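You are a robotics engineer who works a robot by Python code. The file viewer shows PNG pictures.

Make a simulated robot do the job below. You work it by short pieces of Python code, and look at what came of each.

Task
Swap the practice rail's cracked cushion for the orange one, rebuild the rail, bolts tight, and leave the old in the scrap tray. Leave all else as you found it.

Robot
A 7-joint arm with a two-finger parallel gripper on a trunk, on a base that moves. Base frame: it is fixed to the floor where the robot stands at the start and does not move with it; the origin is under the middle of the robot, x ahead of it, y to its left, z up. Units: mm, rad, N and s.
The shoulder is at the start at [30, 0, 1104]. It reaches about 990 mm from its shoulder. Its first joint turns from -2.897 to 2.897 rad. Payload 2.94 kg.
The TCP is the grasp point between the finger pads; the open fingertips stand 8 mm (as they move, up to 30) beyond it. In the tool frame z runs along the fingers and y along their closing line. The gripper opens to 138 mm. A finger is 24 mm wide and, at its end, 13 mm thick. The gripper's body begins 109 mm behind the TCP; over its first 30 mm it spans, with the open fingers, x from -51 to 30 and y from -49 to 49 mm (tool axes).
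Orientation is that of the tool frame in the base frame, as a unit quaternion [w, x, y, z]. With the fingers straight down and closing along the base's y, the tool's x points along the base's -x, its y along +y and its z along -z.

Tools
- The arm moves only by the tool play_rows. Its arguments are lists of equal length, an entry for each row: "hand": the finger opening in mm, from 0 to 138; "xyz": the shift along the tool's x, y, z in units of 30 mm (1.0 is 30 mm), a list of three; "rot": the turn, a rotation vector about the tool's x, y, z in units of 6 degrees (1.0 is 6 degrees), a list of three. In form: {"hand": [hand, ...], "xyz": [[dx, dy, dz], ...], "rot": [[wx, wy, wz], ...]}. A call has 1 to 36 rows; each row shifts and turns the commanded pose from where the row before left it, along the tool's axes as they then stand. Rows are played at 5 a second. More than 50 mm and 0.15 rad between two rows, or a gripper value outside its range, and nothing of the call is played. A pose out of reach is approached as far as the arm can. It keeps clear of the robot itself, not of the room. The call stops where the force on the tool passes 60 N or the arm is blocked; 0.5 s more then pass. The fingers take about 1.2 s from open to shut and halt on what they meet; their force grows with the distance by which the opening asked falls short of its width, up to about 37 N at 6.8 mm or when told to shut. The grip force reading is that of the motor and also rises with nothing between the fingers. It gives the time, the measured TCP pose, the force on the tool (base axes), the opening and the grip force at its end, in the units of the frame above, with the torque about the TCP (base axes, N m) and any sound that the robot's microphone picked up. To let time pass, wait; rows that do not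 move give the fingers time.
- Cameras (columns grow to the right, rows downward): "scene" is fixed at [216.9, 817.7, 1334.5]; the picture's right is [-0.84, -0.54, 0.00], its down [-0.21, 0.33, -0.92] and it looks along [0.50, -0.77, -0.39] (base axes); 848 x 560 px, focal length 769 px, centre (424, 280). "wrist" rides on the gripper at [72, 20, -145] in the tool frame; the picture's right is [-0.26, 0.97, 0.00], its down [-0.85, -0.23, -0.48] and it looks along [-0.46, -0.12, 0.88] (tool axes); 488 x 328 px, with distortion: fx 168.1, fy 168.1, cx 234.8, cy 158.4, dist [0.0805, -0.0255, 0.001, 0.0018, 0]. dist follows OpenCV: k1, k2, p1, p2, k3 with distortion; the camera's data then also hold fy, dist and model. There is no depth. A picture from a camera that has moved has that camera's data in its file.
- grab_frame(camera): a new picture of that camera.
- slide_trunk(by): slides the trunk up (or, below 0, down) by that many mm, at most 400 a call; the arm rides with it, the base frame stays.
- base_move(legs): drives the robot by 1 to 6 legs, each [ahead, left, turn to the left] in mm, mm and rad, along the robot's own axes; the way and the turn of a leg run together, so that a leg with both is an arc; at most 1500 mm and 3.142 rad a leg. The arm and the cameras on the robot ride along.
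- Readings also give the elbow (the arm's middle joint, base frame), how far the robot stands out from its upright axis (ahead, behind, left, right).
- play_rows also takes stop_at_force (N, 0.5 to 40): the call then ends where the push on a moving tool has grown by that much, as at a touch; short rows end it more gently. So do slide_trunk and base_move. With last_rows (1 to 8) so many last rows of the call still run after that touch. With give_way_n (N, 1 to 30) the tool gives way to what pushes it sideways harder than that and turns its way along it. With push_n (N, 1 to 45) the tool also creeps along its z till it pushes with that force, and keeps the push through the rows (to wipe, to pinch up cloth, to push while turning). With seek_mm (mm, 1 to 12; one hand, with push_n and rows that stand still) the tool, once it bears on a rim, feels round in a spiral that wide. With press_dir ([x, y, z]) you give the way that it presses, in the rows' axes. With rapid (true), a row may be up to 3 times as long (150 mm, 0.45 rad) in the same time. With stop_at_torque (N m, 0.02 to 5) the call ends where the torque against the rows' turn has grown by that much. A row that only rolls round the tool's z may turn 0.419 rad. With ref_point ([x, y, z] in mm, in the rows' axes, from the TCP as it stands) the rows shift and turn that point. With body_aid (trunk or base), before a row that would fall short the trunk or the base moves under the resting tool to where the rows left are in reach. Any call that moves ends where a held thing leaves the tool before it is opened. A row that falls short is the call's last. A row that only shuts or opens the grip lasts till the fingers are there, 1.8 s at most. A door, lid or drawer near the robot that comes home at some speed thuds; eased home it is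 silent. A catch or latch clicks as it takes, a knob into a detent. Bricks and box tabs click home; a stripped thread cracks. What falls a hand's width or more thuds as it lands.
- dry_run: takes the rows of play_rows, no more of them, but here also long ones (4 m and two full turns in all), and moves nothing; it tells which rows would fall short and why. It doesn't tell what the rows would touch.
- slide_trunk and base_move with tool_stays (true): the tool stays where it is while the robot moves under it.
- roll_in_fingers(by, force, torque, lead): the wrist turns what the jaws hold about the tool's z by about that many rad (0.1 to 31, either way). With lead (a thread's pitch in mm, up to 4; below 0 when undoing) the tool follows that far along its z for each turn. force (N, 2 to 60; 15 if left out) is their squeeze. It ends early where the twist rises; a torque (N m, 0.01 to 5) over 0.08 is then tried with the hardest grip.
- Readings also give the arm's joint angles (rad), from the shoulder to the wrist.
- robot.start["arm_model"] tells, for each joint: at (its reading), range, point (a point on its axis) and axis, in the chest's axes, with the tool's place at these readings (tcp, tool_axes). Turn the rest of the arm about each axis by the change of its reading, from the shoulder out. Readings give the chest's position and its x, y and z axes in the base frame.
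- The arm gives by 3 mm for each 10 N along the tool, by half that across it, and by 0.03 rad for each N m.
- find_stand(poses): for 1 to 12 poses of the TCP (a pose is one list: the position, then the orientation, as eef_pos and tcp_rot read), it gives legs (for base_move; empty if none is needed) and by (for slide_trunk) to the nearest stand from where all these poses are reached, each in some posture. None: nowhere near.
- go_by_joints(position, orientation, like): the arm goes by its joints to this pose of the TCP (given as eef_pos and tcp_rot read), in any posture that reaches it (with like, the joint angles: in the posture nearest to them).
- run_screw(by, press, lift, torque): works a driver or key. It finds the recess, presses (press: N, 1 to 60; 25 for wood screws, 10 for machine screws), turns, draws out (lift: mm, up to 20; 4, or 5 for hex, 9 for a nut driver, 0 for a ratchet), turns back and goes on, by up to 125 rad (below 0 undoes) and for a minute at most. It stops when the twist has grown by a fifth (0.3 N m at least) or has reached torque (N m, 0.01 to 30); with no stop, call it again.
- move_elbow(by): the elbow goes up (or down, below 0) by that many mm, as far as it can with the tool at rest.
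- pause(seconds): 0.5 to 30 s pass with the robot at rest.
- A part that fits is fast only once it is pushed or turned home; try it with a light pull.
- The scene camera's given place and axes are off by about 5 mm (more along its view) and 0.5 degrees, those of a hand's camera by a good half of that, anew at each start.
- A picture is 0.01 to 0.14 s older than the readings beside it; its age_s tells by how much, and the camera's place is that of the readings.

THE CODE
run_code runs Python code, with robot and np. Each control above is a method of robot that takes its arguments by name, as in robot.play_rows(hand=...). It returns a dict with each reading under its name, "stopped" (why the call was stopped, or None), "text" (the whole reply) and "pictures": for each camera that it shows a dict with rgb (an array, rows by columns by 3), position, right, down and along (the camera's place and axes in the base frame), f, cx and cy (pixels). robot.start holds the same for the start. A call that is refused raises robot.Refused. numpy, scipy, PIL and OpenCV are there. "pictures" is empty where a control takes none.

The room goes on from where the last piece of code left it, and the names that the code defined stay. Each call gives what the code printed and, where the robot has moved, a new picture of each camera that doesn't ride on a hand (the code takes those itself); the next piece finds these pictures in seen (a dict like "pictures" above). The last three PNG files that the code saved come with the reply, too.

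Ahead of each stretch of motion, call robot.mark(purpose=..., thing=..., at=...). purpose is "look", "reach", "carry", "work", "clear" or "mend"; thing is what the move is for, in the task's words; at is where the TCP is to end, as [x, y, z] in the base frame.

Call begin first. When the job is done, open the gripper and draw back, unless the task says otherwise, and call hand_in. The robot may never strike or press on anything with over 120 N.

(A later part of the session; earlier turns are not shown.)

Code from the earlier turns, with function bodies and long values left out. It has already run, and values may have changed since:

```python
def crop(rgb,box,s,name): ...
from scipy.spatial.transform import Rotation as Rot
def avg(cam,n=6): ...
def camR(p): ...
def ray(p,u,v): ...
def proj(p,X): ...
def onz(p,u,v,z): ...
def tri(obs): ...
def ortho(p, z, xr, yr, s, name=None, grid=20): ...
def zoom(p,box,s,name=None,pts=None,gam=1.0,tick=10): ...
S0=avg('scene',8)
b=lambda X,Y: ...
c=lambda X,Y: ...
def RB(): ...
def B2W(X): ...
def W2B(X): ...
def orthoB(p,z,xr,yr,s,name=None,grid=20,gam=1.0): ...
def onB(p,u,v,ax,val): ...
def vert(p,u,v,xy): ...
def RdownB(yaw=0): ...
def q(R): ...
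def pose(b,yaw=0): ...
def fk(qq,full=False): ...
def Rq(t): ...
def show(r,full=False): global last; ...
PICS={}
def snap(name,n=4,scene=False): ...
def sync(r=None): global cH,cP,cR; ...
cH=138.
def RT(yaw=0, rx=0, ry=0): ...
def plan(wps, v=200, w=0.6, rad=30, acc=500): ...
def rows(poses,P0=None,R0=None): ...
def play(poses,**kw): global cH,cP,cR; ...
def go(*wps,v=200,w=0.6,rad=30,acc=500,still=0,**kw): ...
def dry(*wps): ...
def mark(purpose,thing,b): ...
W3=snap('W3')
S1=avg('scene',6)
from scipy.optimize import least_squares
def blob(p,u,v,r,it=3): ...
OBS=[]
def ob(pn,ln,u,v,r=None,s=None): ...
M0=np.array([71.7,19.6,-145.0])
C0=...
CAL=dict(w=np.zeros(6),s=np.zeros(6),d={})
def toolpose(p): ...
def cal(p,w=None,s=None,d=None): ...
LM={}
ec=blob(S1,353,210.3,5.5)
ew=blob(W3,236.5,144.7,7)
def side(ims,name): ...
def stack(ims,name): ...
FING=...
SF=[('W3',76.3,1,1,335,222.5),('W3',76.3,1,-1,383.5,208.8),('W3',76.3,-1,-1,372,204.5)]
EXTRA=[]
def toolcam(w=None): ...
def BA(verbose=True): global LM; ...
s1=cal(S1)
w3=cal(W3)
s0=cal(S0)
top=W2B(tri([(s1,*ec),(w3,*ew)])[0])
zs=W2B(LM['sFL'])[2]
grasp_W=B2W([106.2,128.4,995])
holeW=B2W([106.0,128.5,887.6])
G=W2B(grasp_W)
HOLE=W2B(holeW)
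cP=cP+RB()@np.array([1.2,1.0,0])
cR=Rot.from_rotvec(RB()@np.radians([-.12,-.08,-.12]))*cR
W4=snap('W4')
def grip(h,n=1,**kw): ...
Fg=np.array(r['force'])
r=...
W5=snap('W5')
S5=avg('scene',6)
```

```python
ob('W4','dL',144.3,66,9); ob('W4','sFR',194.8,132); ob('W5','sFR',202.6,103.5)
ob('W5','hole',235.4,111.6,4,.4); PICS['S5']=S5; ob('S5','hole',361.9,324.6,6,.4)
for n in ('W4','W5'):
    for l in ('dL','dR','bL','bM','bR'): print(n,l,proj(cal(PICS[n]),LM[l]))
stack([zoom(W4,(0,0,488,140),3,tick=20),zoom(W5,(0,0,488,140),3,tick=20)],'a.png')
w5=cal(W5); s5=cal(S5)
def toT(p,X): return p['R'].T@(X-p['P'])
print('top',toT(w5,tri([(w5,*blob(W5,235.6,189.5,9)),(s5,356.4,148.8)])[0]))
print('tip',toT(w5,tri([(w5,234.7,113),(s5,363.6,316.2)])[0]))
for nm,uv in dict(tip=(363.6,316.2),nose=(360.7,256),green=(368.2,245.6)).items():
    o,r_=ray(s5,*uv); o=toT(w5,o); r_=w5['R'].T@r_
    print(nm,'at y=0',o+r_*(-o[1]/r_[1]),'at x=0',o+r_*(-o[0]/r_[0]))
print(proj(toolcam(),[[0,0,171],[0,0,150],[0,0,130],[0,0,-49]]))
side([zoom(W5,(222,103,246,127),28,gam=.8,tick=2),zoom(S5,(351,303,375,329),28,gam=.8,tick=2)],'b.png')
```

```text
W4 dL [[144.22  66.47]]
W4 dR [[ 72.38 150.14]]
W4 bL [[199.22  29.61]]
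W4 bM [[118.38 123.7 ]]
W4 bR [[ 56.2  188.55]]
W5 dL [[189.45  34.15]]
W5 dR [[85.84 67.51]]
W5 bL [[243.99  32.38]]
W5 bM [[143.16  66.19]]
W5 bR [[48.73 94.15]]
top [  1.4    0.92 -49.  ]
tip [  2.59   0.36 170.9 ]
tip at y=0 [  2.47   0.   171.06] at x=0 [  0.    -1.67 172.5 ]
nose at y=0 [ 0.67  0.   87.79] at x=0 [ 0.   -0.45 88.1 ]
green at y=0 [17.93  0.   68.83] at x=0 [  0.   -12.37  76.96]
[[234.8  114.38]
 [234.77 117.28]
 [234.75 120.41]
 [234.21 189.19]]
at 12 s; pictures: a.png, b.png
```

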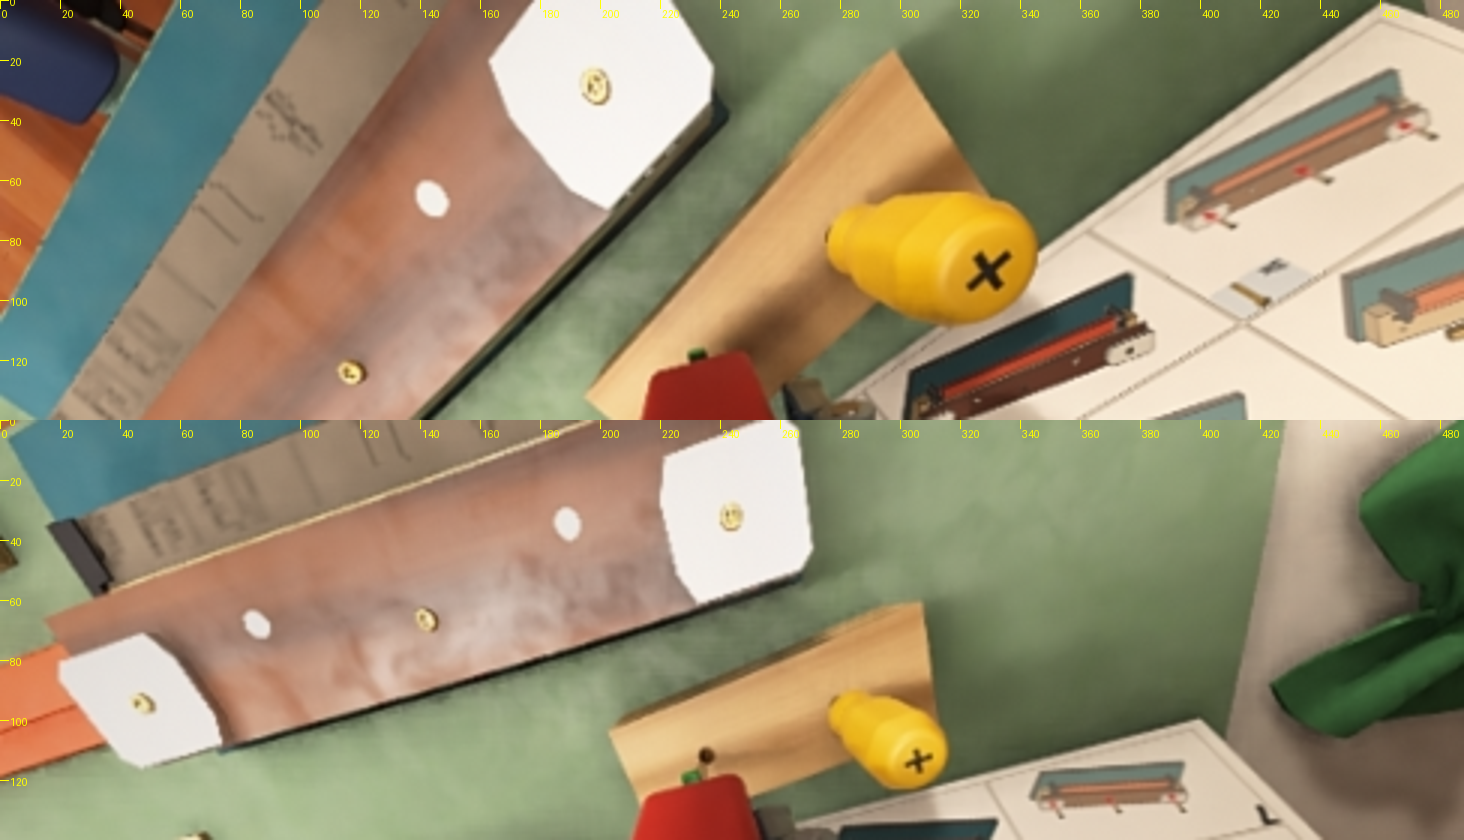

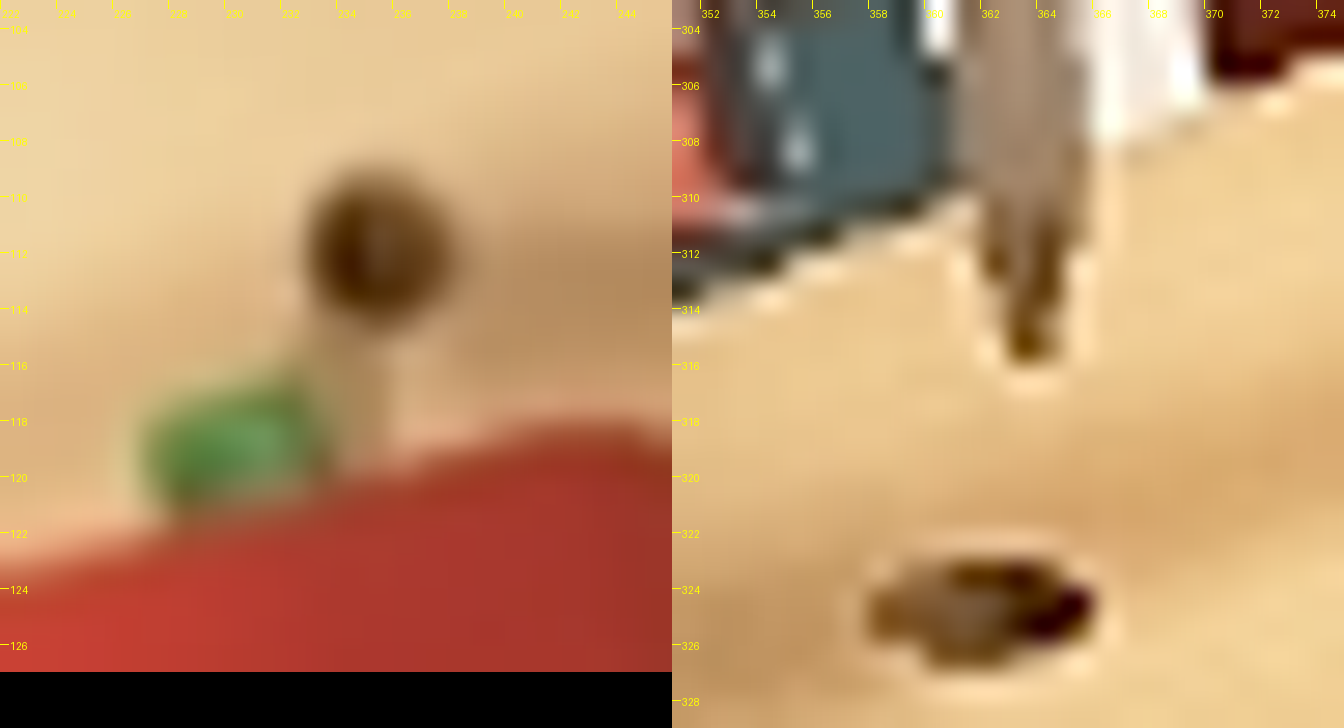

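```python
def auto(pn,ls,r,s=None):
    for l in ls:
        u,v=proj(cal(PICS[pn]),LM[l])[0]; ob(pn,l,u,v,r,s)
auto('W4',['bL'],8.5,.4);auto('W4',['bM'],7,.4);auto('W5',['dL','dR'],8);auto('W5',['bL','bM','bR'],6.3,.4)
ob('W4','sFL',297.5,16.5); ob('W5','sFL',307.2,60.7)
BA()
w5=cal(W5); s5=cal(S5)
print('top',toT(w5,tri([(w5,*blob(W5,235.6,189.5,9)),(s5,356.4,148.8)])[0]))
print('tip',toT(w5,tri([(w5,234.5,113.6),(s5,363.6,316.0)])[0]))
print('tcp by BA',W2B(w5['P']),'cmd',W2B(cP), 'W4',W2B(cal(W4)['P']))
```

```text
wrist [0.25 0.18 1.4 ] [-0.5  -0.01  0.18] scene [ 2.19 -3.21 -1.87] [-0.1  -0.13  0.19] cost 19.823777374017094 60 fing [11.94  7.86 27.62  0.2 ]
sd [0.57 0.5  0.97] [0.18 0.11 0.07]
bL [  0.07 170.15 900.56] [0.61 0.59 1.19] [('S', 0.2), ('W0', 0.3), ('W2', 0.1), ('W3', 0.1), ('W4', 0.1), ('W5', 0.1)]
bM [ -0.14   0.86 893.21] [0.65 0.69 1.25] [('S', 0.8), ('W2', 0.5), ('W3', 0.6), ('W4', 0.2), ('W5', 0.4)]
bR [  -0.01 -169.81  900.35] [0.69 0.69 1.21] [('S', 0.4), ('W1', 0.1), ('W2', 0.1), ('W3', 0.2), ('W5', 0.1)]
dL [-20.37  89.99 892.02] [0.6  0.53 1.05] [('S', 0.1), ('W0', 0.1), ('W1', 0.1), ('W2', 0.1), ('W3', 0.1), ('W4', 0.0), ('W5', 0.0)]
dR [-20.27 -89.97 892.39] [0.63 0.63 1.1 ] [('S', 0.2), ('W2', 0.2), ('W3', 0.1), ('W5', 0.2)]
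ec [ 110.97  130.06 1043.5 ] [0.87 0.8  1.13] [('S', 0.0), ('W2', 0.2)]
h1 [-121.85 -294.71  846.22] [0.83 0.68 1.34] [('S', 0.1), ('W0', 0.1), ('W1', 0.1), ('W2', 0.1)]
h2 [-121.7  -339.49  846.44] [0.85 0.73 1.43] [('S', 0.0), ('W0', 0.0), ('W1', 0.1), ('W2', 0.1)]
h3 [-121.83 -384.57  846.45] [0.87 0.83 1.53] [('S', 0.0), ('W0', 0.2), ('W1', 0.1), ('W2', 0.2)]
hole [110.34 128.2  886.81] [0.84 0.93 1.44] [('W5', 0.0), ('S5', 0.0)]
pFL [-151.    209.45  837.15] [0.99 1.03 1.34] [('S', 0.2), ('W0', 0.5), ('W2', 0.6)]
pFR [-151.81 -208.65  837.84] [0.99 1.11 1.54] [('S', 0.4), ('W2', 0.2), ('W1', 1.1)]
sFL [ 61.49 262.44 887.82] [0.71 0.77 1.38] [('S', 0.2), ('W2', 0.2), ('W3', 0.4), ('W4', 0.2), ('W5', 0.3)]
sFR [ 79.08  73.7  887.44] [0.71 0.91 1.53] [('S', 0.1), ('W3', 0.1), ('W4', 0.2), ('W5', 0.4)]
yc [  98.77  215.89 1014.22] [0.88 0.68 1.2 ] [('S', 0.3), ('W2', 0.2)]
top [  1.52   0.92 -49.27]
tip [  1.76  -0.16 170.74]
tcp by BA [ 111.09  127.33 1070.33] cmd [ 110.52  129.42 1072.  ] W4 [110.64 128.62 994.61]
at 12 s; pictures: none, as the robot has not moved
```

```python
TIP=np.array([1.7,-0.3,171.0])
cP=B2W([111.0,127.7,1070.8])
def tcp_for(tipB,R,off=None): return np.array(tipB,float)-R.apply(TIP if off is None else off)@RB()
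t=tcp_for([0,170,909.5],RT(0))
mark('carry','electric driver to the left bolt',t)
r=go(([75,142,1090],RT(0)),([t[0]+6,t[1]-2,1092],),(t,),v=130,rad=25,still=1)
W6=snap('W6',6); S6=avg('scene',6)
def locate(pn,marks,sig=.3,verbose=True):
    # marks: {landmark: blob radius}; refines this picture's tool pose
    p=PICS[pn]; p['name']=pn; CAL['d'].pop(pn,None); c0=cal(p); uv=[];X=[]
    for l,rr in marks.items():
        u,v=proj(c0,LM[l])[0]; uv.append(blob(p,u,v,rr)); X.append(LM[l])
    f=lambda d: np.r_[((proj(cal(p,d=d),X)-uv)/sig).ravel(),d[:3]/.5,d[3:]/.0012]
    sol=least_squares(f,np.zeros(6),x_scale=[1,1,1,.002,.002,.002],loss='soft_l1'); CAL['d'][pn]=sol.x; c1=cal(p)
    if verbose: print(pn,'tcp',W2B(c1['P']),'d',sol.x[:3]@RB(),np.degrees(sol.x[3:]),'res',np.linalg.norm(proj(c1,X)-uv,axis=1))
    return c1
w6=locate('W6',dict(dL=6,dR=5,bM=4.5)); tipW=w6['P']+w6['R']@TIP; print('tip',W2B(tipW))
side([zoom(w6,(220,98,250,128),24,gam=1.3,tick=2,pts=[tipW,LM['bL']]),zoom(cal(S6),(372,335,402,365),24,tick=2,pts=[tipW,LM['bL']])],'a.png')
zoom(W6,(0,0,488,328),3,'b.png',tick=20)
```

```text
t13.9 B [   0.7   170.57 1083.  ] rot(deg) [0.19 0.26 0.34] F_B [-1.2   0.77 -3.  ] T_B [ 0.    0.02 -0.03] w 42.1 gf 36.9 stop None
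    joints allow a turn about the tool's z of: [2.618, -4.363]
    cmd-meas [ 1.   -0.27 -2.5 ] [-0.19 -0.26 -0.34]
W6 tcp [   1.25  171.4  1082.83] d [ 0.2   0.36 -0.21] [ 0.03 -0.02  0.01] res [0.1  0.1  0.51]
tip [ -1.34 171.61 911.84]
at 14 s; pictures: scene, a.png, b.png
```

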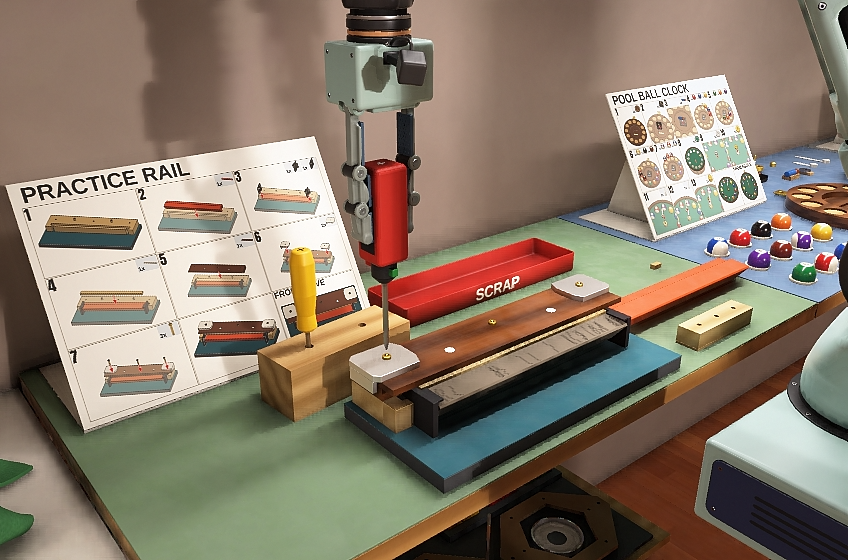

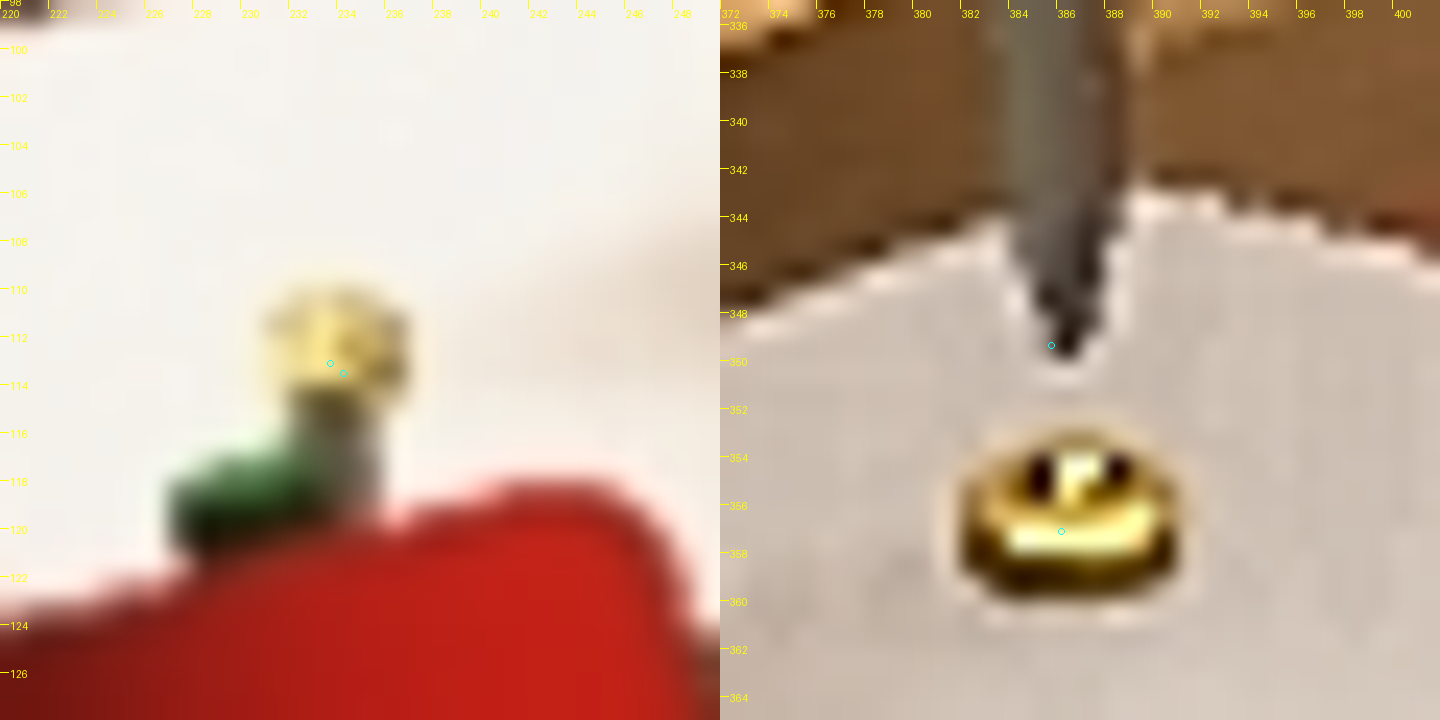

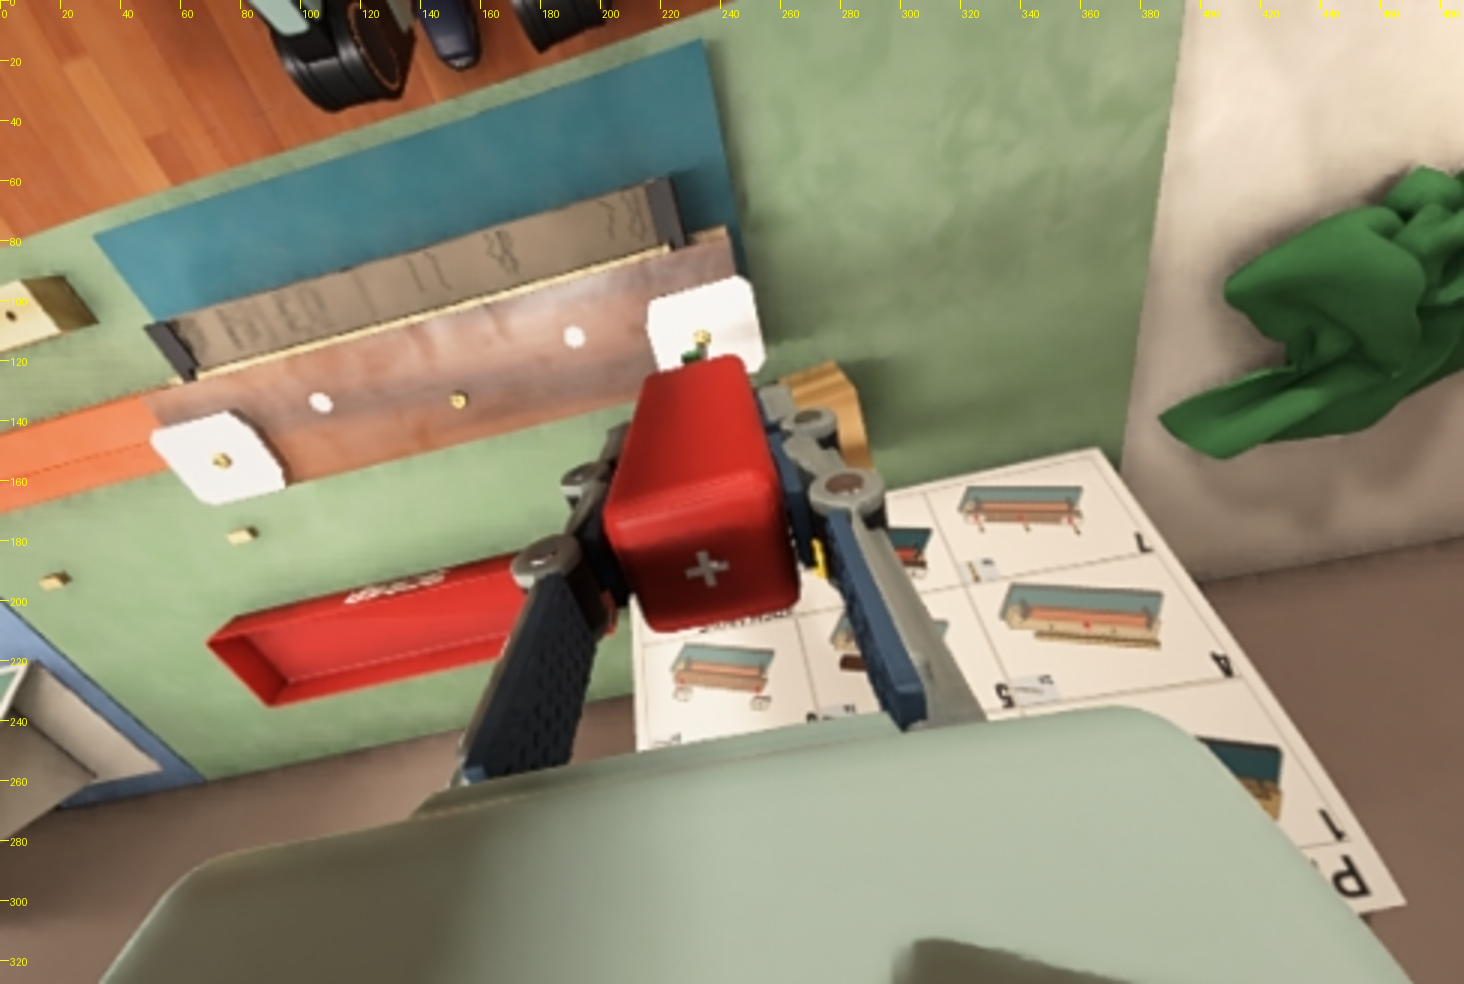

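```python
TIP=np.array([1.6,-0.9,171.3])
mark('work','left bolt',[1,170,1072])
r=show(robot.run_screw(by=-60,press=14,lift=4),True); sync(r)
S7=avg('scene',6)
side([zoom(S6,(368,325,408,370),16,tick=5),zoom(S7,(368,325,408,370),16,tick=5)],'a.png')
```

```text
t78.2 B [  -0.95  170.46 1072.6 ] rot(deg) [0.79 0.13 0.57] F_B [-0.03  0.73 -3.3 ] T_B [ 0.01  0.   -0.03] w 42.1 gf 36.5 stop it comes no further out
    time: 78.2
    eef_pos: [682.6, 175.9, 1072.6]
    tcp_rot: [0.0, 0.151, 0.988, 0.007]
    force: [0.2, 0.7, -3.3]
    wrist_torque: [0.01, 0.0, -0.03]
    width: 42.1
    gripper_force: 36.5
    joint angles: [-0.298, 0.346, 0.234, 1.583, -0.072, 1.216, 0.525]
    elbow: [350.2, 99.3, 1430.7]
    trunk travel left (down, up): [-325.0, 129.0]
    robot x, y, heading: [167.8, 101.9, -0.32]
    stands out: [518.0, 283.0, 283.0, 283.0]
    chest position: [169.7, 103.6, 1104.8]
    chest axes: [[0.9488, -0.316, -0.0002], [0.316, 0.9488, -0.0001], [0.0003, 0.0, 1.0]]
    turned: 0.0
    stopped: it comes no further out
at 78 s; pictures: scene, a.png
```

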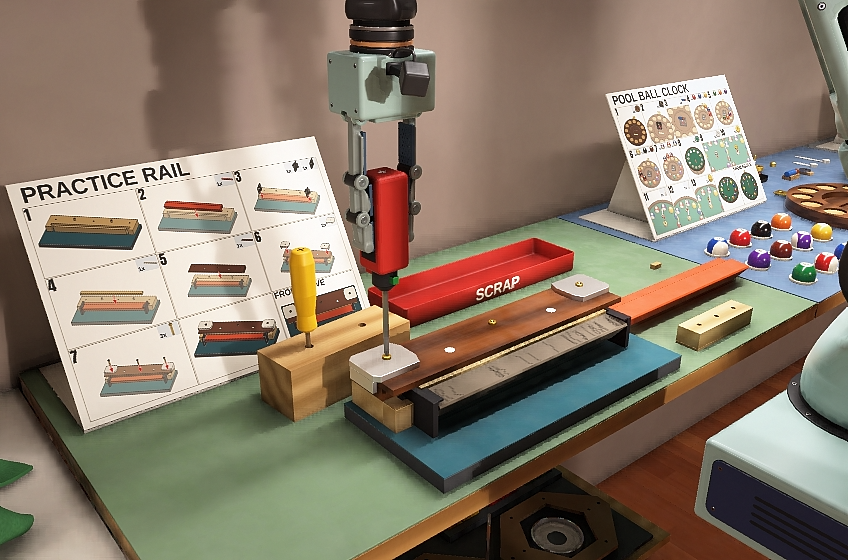

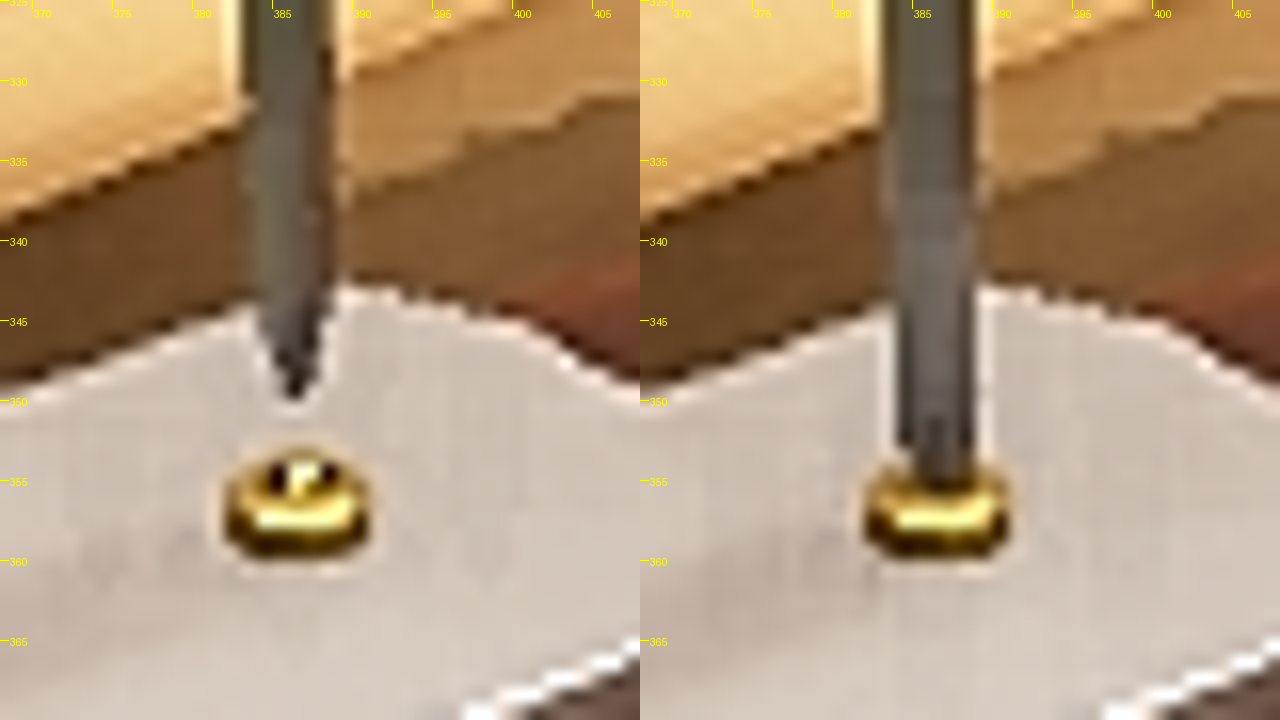

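```python
W7=snap('W7',6)
print('cross',blob(W5,235.6,189.5,9),blob(W6,235.6,189.5,9),blob(W7,235.6,189.5,9))
s7=cal(S7)
for z in (950,900,850,800,750): print(z,onB(s7,710,440,2,z),onB(s7,818,372,2,z))
print('robot',W2B([167.8,101.9,0]))
orthoB(cal(W6),818.8,(-220,-100),(-100,350),3.4,'a.png',10)
orthoB(s7,818.8,(-220,-100),(-100,350),3.4,'b.png',10)
zoom(S7,(330,400,848,560),3,'c.png',gam=.7,tick=20)
for uv in [(400,535.5),(500,480),(600,425)]: print(onB(s7,*uv,2,818.8))
```

```text
cross (np.float64(234.72), np.float64(187.22)) (np.float64(235.77), np.float64(189.45)) (np.float64(236.58), np.float64(190.3))
950 [-364.78   94.48  950.  ] [-367.03  -94.57  950.  ]
900 [-328.99   23.84  900.  ] [-331.53 -189.93  900.  ]
850 [-293.19  -46.81  850.  ] [-296.03 -285.28  850.  ]
800 [-257.39 -117.46  800.  ] [-260.53 -380.63  800.  ]
750 [-221.6  -188.11  750.  ] [-225.03 -475.99  750.  ]
robot [-467.89  -58.59    0.  ]
[-172.43  283.04  818.8 ]
[-171.81  148.89  818.8 ]
[-171.72  -16.37  818.8 ]
at 78 s; pictures: a.png, b.png, c.png
```

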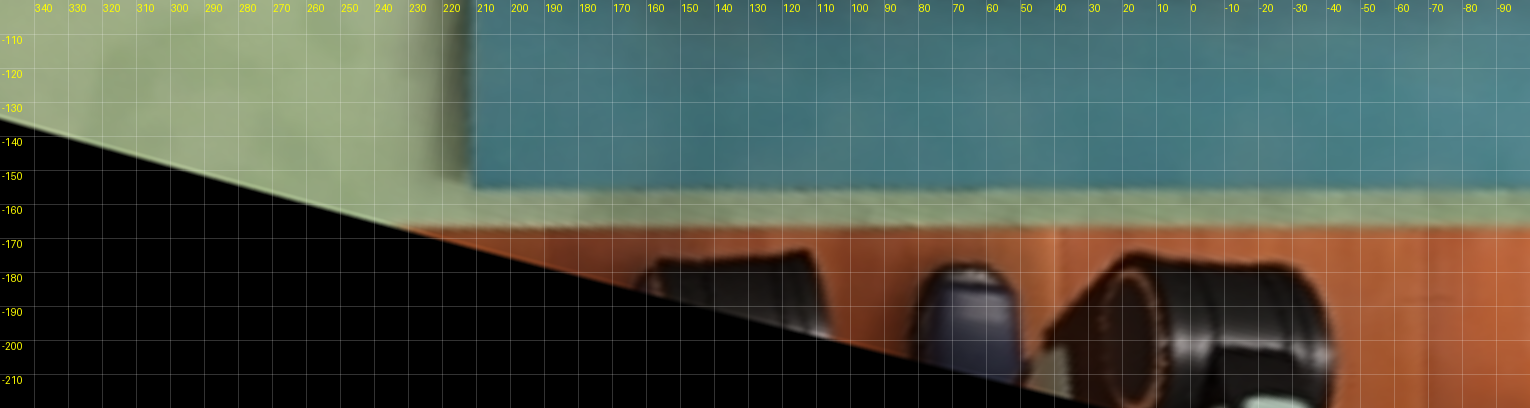

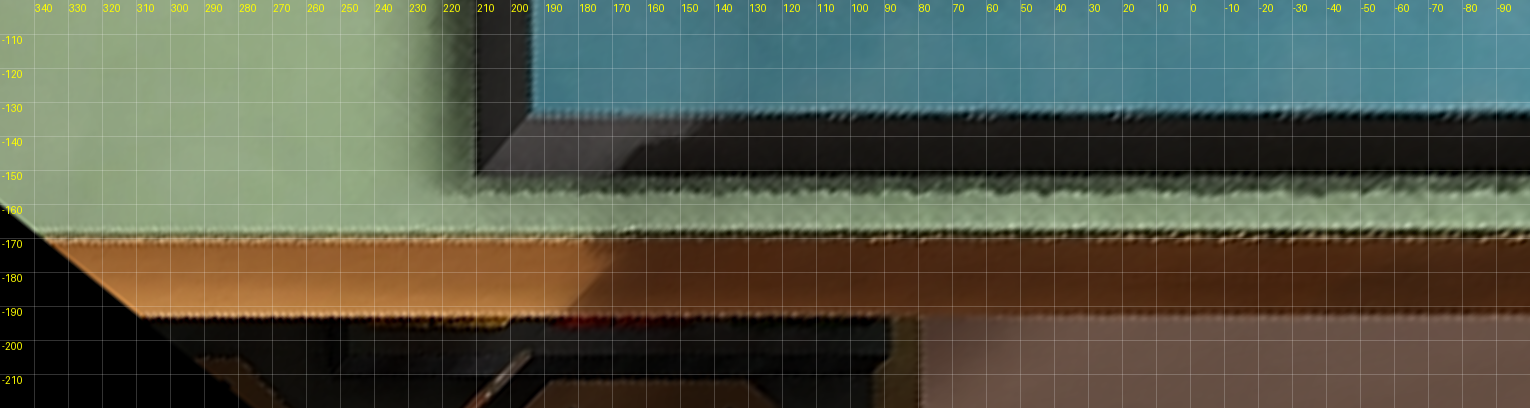

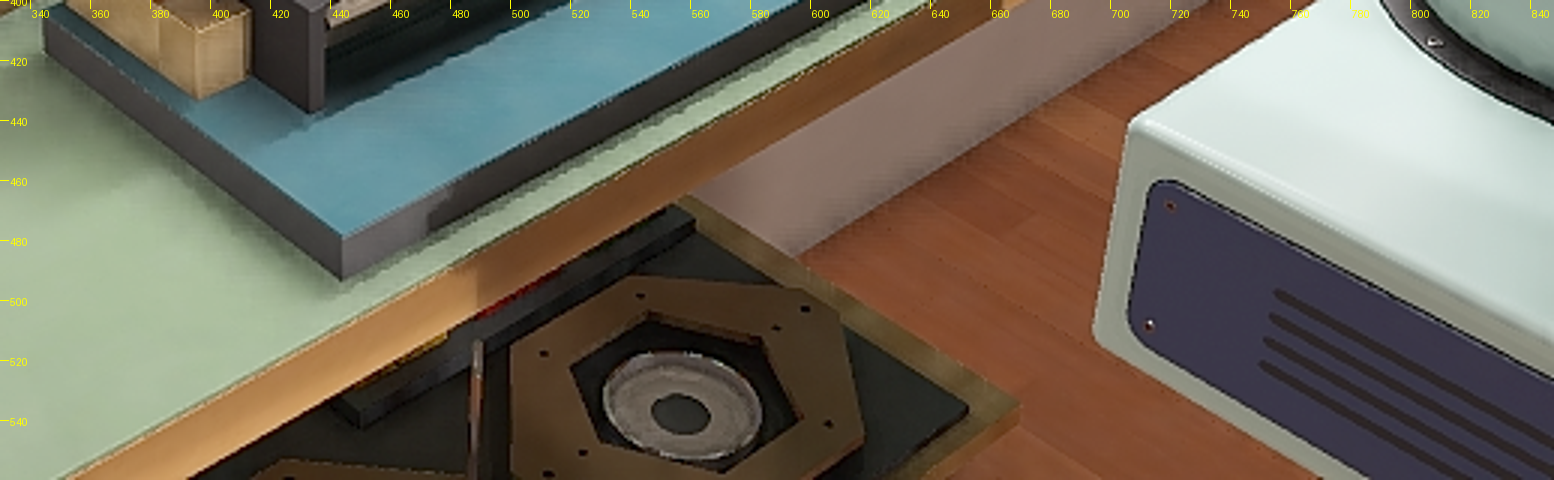

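```python
sync(last)
dry(([-1,170,1090],RT(0)),([-212,205,1040],RT(0)),([-212,205,881],RT(0)),([-183,205,881],RT(0)))
mark('work',"electric driver's direction bar",[-184,205,881])
r=go(([-1,170,1092],RT(0)),([-110,190,1088],),([-212,205,1050],),([-210,205,900],),([-200,205,881],),v=180,rad=35,still=1)
S8=avg('scene',6); s8=cal(S8); u,v=proj(s8,B2W([-200,205,815]))[0]; print(u,v)
zoom(S8,(int(u)-50,int(v)-45,int(u)+50,min(int(v)+40,560)),12,'a.png',gam=.7)
```

```text
every row is in reach
t82.8 B [-197.93  204.51  879.4 ] rot(deg) [ 0.    0.   -0.11] F_B [-0.38  0.51 -3.9 ] T_B [ 0.   -0.01 -0.01] w 42.1 gf 36.4 stop None
    joints allow a turn about the tool's z of: [2.967, -4.887]
    cmd-meas [-2.07  0.49  1.6 ] [0.   0.   0.11]
479.19117934009444 519.2922746647928
at 83 s; pictures: scene, a.png
```

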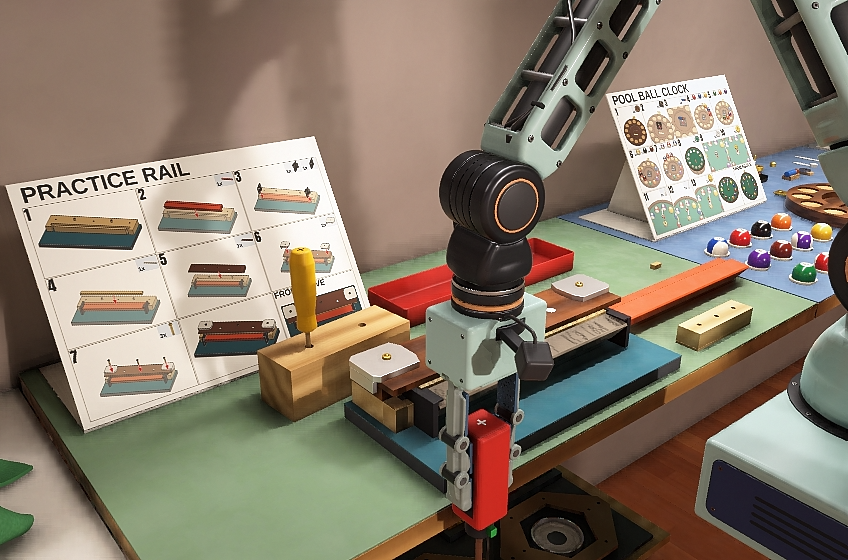

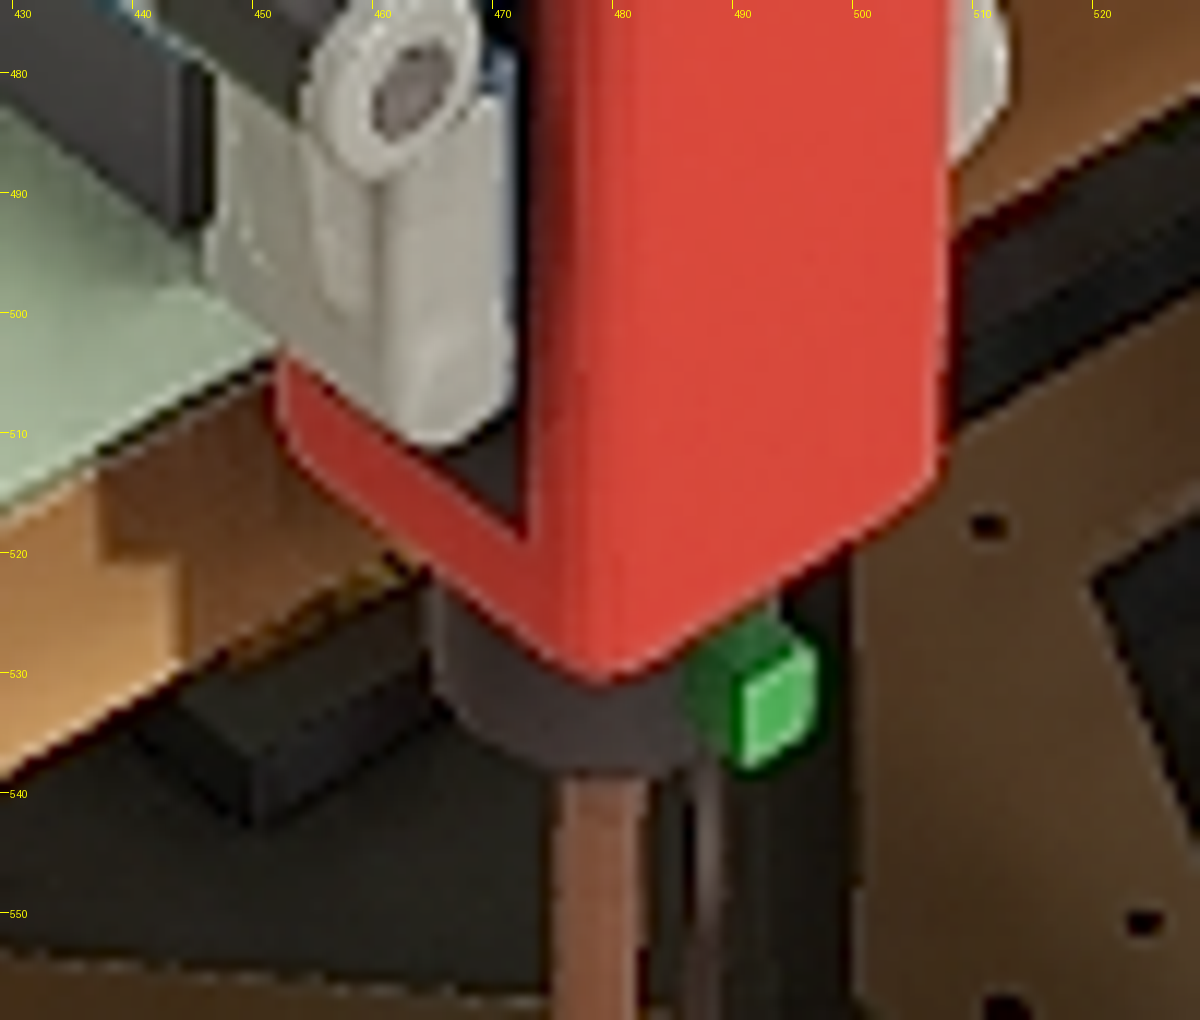

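```python
print('green',onB(s8,493.9,532.6,1,204.3),'axis',onB(s8,479,545,1,204.3),'body bottom',onB(s8,478.8,531,1,224))
sync(last)
def line(toB,step,R=None,h=None):
    a=W2B(cP); toB=np.array(toB,float); n=max(int(np.ceil(np.linalg.norm(toB-a)/step)),1); R=R or cR; h=cH if h is None else h
    return [(B2W(a+(toB-a)*k/n),cR*Rot.from_rotvec((cR.inv()*R).as_rotvec()*k/n),h) for k in range(1,n+1)]
r=play(line([-184,204.5,880.5],1.2),stop_at_force=6)
S9=avg('scene',6); s9=cal(S9)
zoom(S9,(429,470,529,559),12,'a.png',gam=.7)
```

```text
green [-220.48  204.3   811.85] axis [-200.49  204.3   782.42] body bottom [-219.48  224.    823.9 ]
t85.5 B [-185.95  203.55  882.  ] rot(deg) [0.04 0.47 0.12] F_B [-5.63 -0.14 -5.  ] T_B [-0.03  0.41 -0.02] w 42.1 gf 36.3 stop None
    joints allow a turn about the tool's z of: [3.142, -4.887]
    heard: click
    cmd-meas [ 1.95  0.95 -1.5 ] [-0.04 -0.47 -0.23]
at 86 s; pictures: scene, a.png
```

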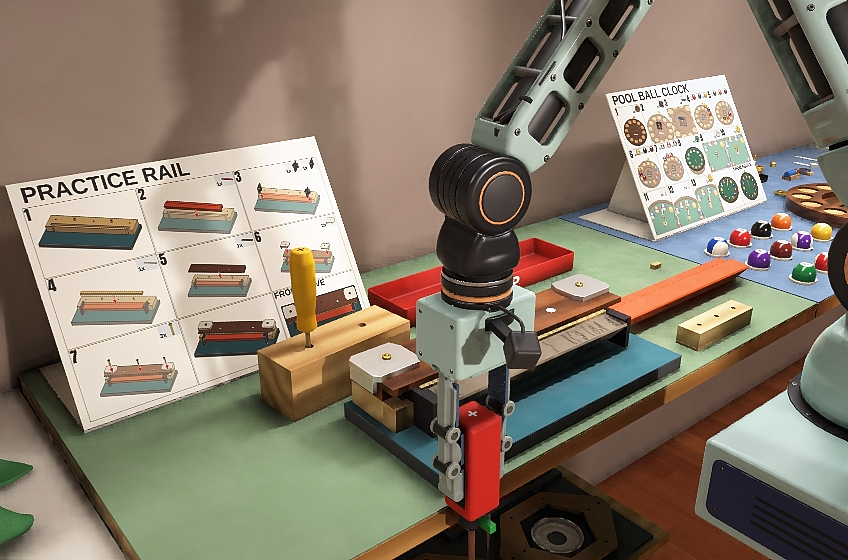

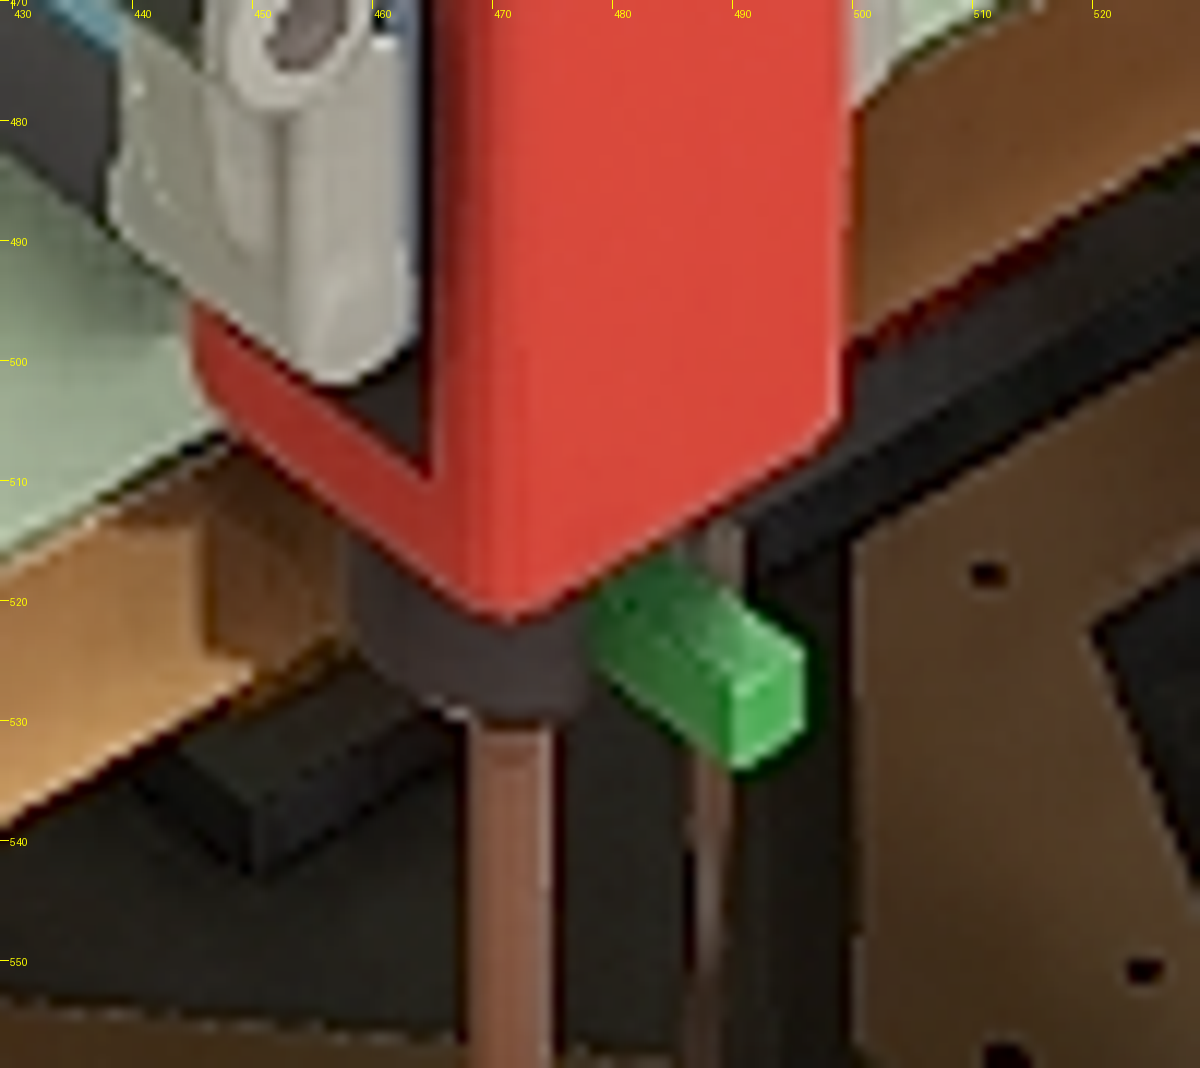

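```python
t=tcp_for([0,170,908.5],RT(0))
mark('carry','electric driver to the left bolt',t)
r=go(([-206,204.5,882],RT(0)),([-208,203,1055],),([-110,188,1092],),([t[0]-3,t[1],1092],),(t,),v=200,rad=35,still=1)
def aim(name,lm,marks,box=15):
    p=snap(name,6); S=avg('scene',4); w=locate(name,marks); tipW=w['P']+w['R']@TIP; print('tip',W2B(tipW),'target',W2B(lm))
    s=cal(S); u,v=proj(s,tipW)[0]; u=int(u);v=int(v)
    side([zoom(w,(220,98,250,128),24,gam=1.2,tick=2,pts=[tipW,lm]),zoom(s,(u-box,v-box+3,u+box,v+box+3),360/box,tick=2,pts=[tipW,lm])],'a.png'); return w,s
w,s=aim('W8',LM['bL'],dict(dL=6,dR=5,bM=4.5))
```

```text
t88.8 B [   1.02  171.52 1081.8 ] rot(deg) [0. 0. 0.] F_B [ 0.38 -0.51 -2.3 ] T_B [ 0.04  0.01 -0.05] w 42.1 gf 36.0 stop None
    joints allow a turn about the tool's z of: [2.443, -4.363]
    cmd-meas [ 0.58 -0.62 -2.  ] [ 0.  0. -0.]
W8 tcp [   1.42  171.05 1080.7 ] d [ 0.29  0.2  -0.11] [ 0.01 -0.02  0.02] res [0.15 0.18 0.4 ]
tip [ -0.1  170.21 909.4 ] target [  0.07 170.15 900.56]
at 89 s; pictures: scene, a.png
```

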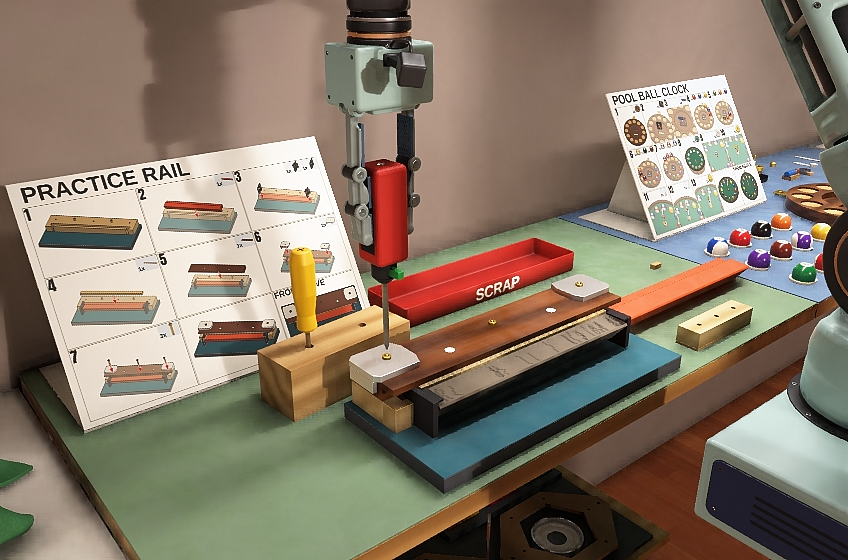

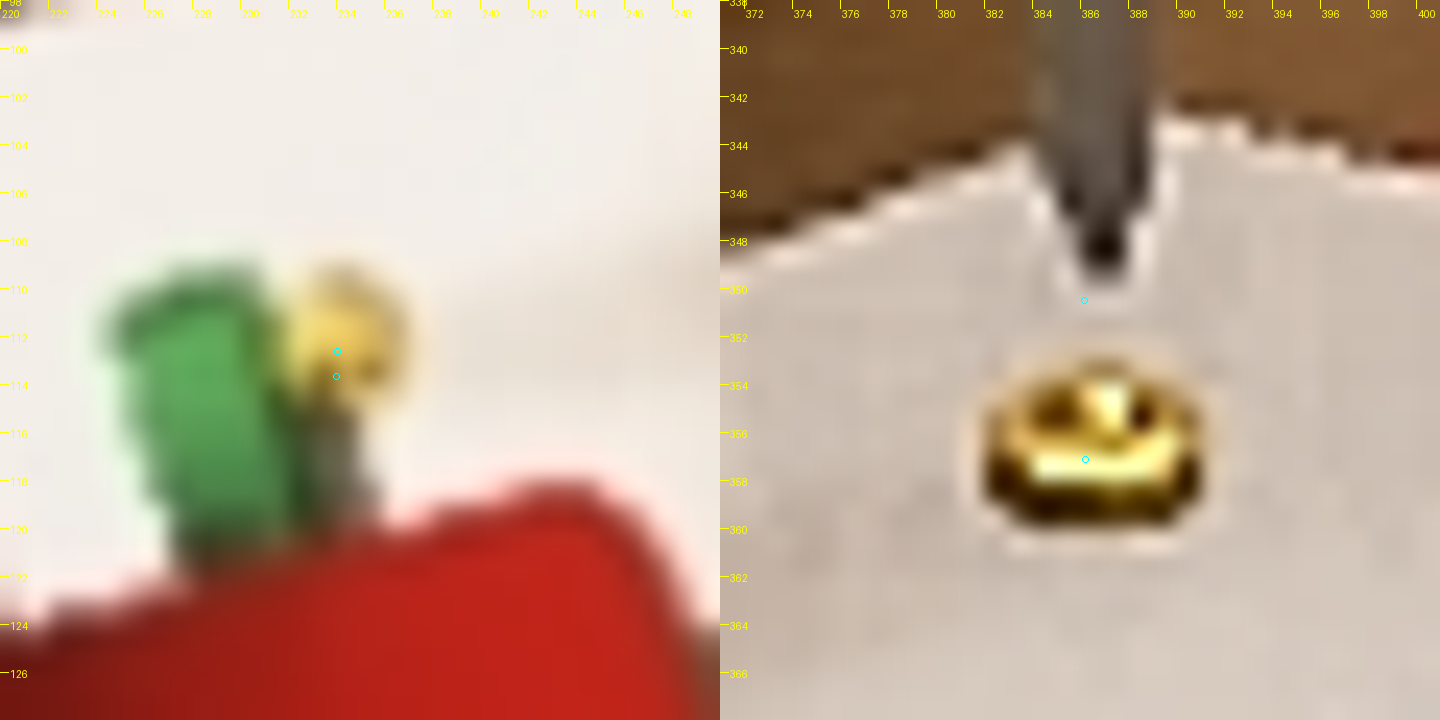

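```python
TIP=np.array([1.6,-1.5,170.3])
mark('work','left bolt',[1,171,1085])
r=show(robot.run_screw(by=-60,press=14,lift=4)); sync(r)
S10=avg('scene',6)
side([zoom(S6,(368,315,408,370),16,tick=5),zoom(S10,(368,315,408,370),16,tick=5)],'a.png')
```

```text
t115.7 B [  -0.28  170.99 1077.8 ] rot(deg) [ 0.82 -0.8   0.  ] F_B [ 0.09 -0.29 -4.1 ] T_B [-0.02  0.03  0.01] w 42.1 gf 36.1 stop it comes no further out
    turned: 0.0
    stopped: it comes no further out
at 116 s; pictures: scene, a.png
```

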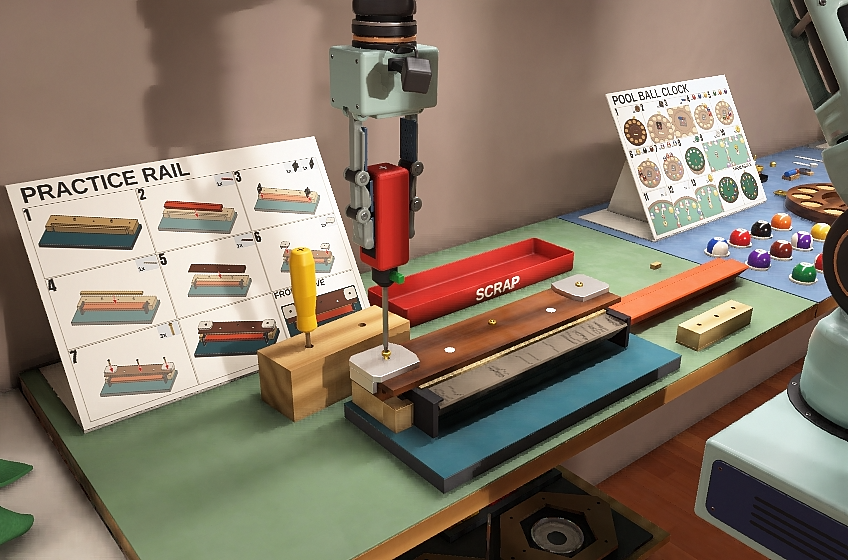

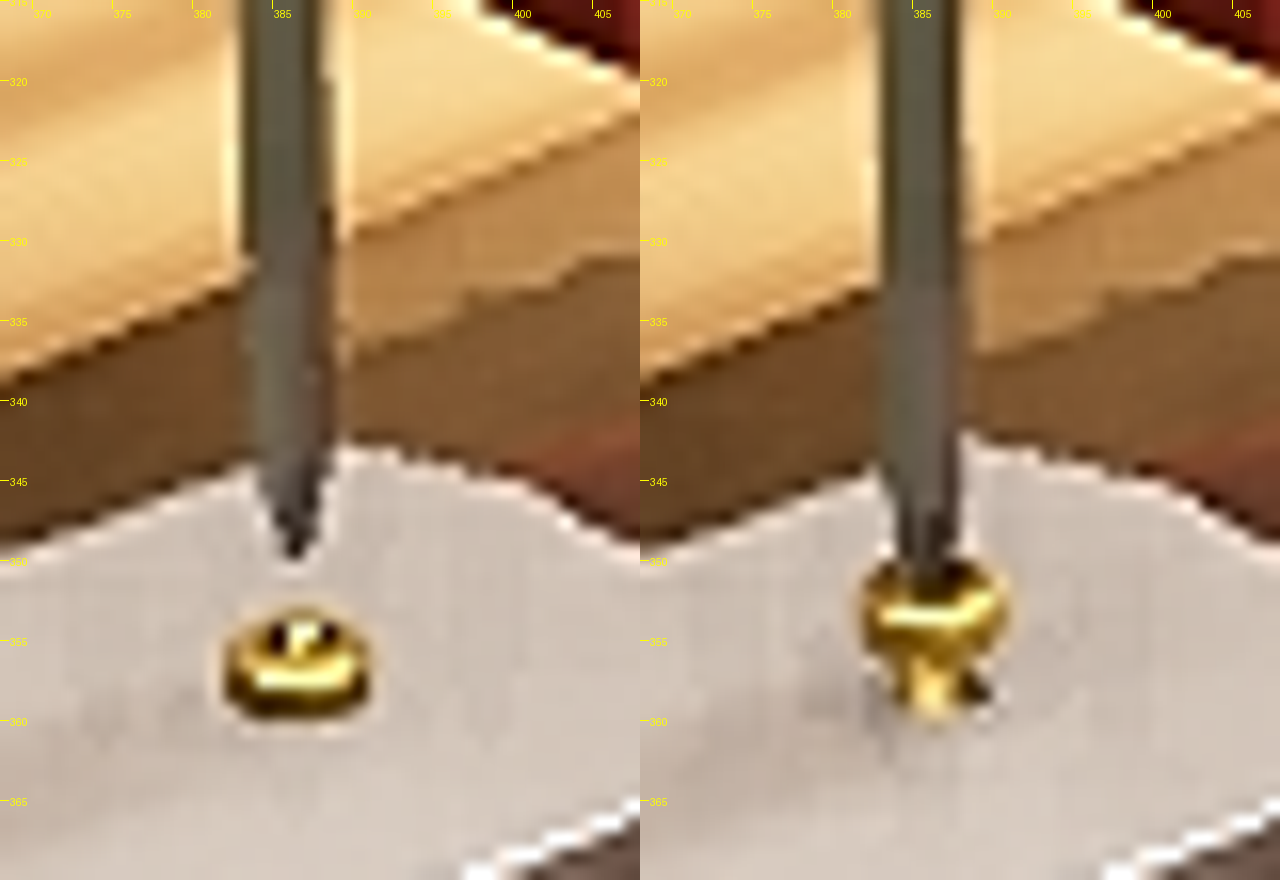

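```python
mark('work','left bolt',[1,171,1096])
r=show(robot.run_screw(by=-1,press=5,lift=20)); sync(r)
S11=avg('scene',6)
side([zoom(S10,(368,315,408,370),16,tick=5),zoom(S11,(368,315,408,370),16,tick=5)],'a.png')
```

```text
t209.6 B [  -4.44  168.59 1079.3 ] rot(deg) [ 0.57 -1.26 65.95] F_B [ 0.09 -0.6  -3.7 ] T_B [0.01 0.   0.02] w 42.1 gf 36.3 stop the bit has found no recess
    turned: 0.0
    stopped: the bit has found no recess
at 210 s; pictures: scene, a.png
```

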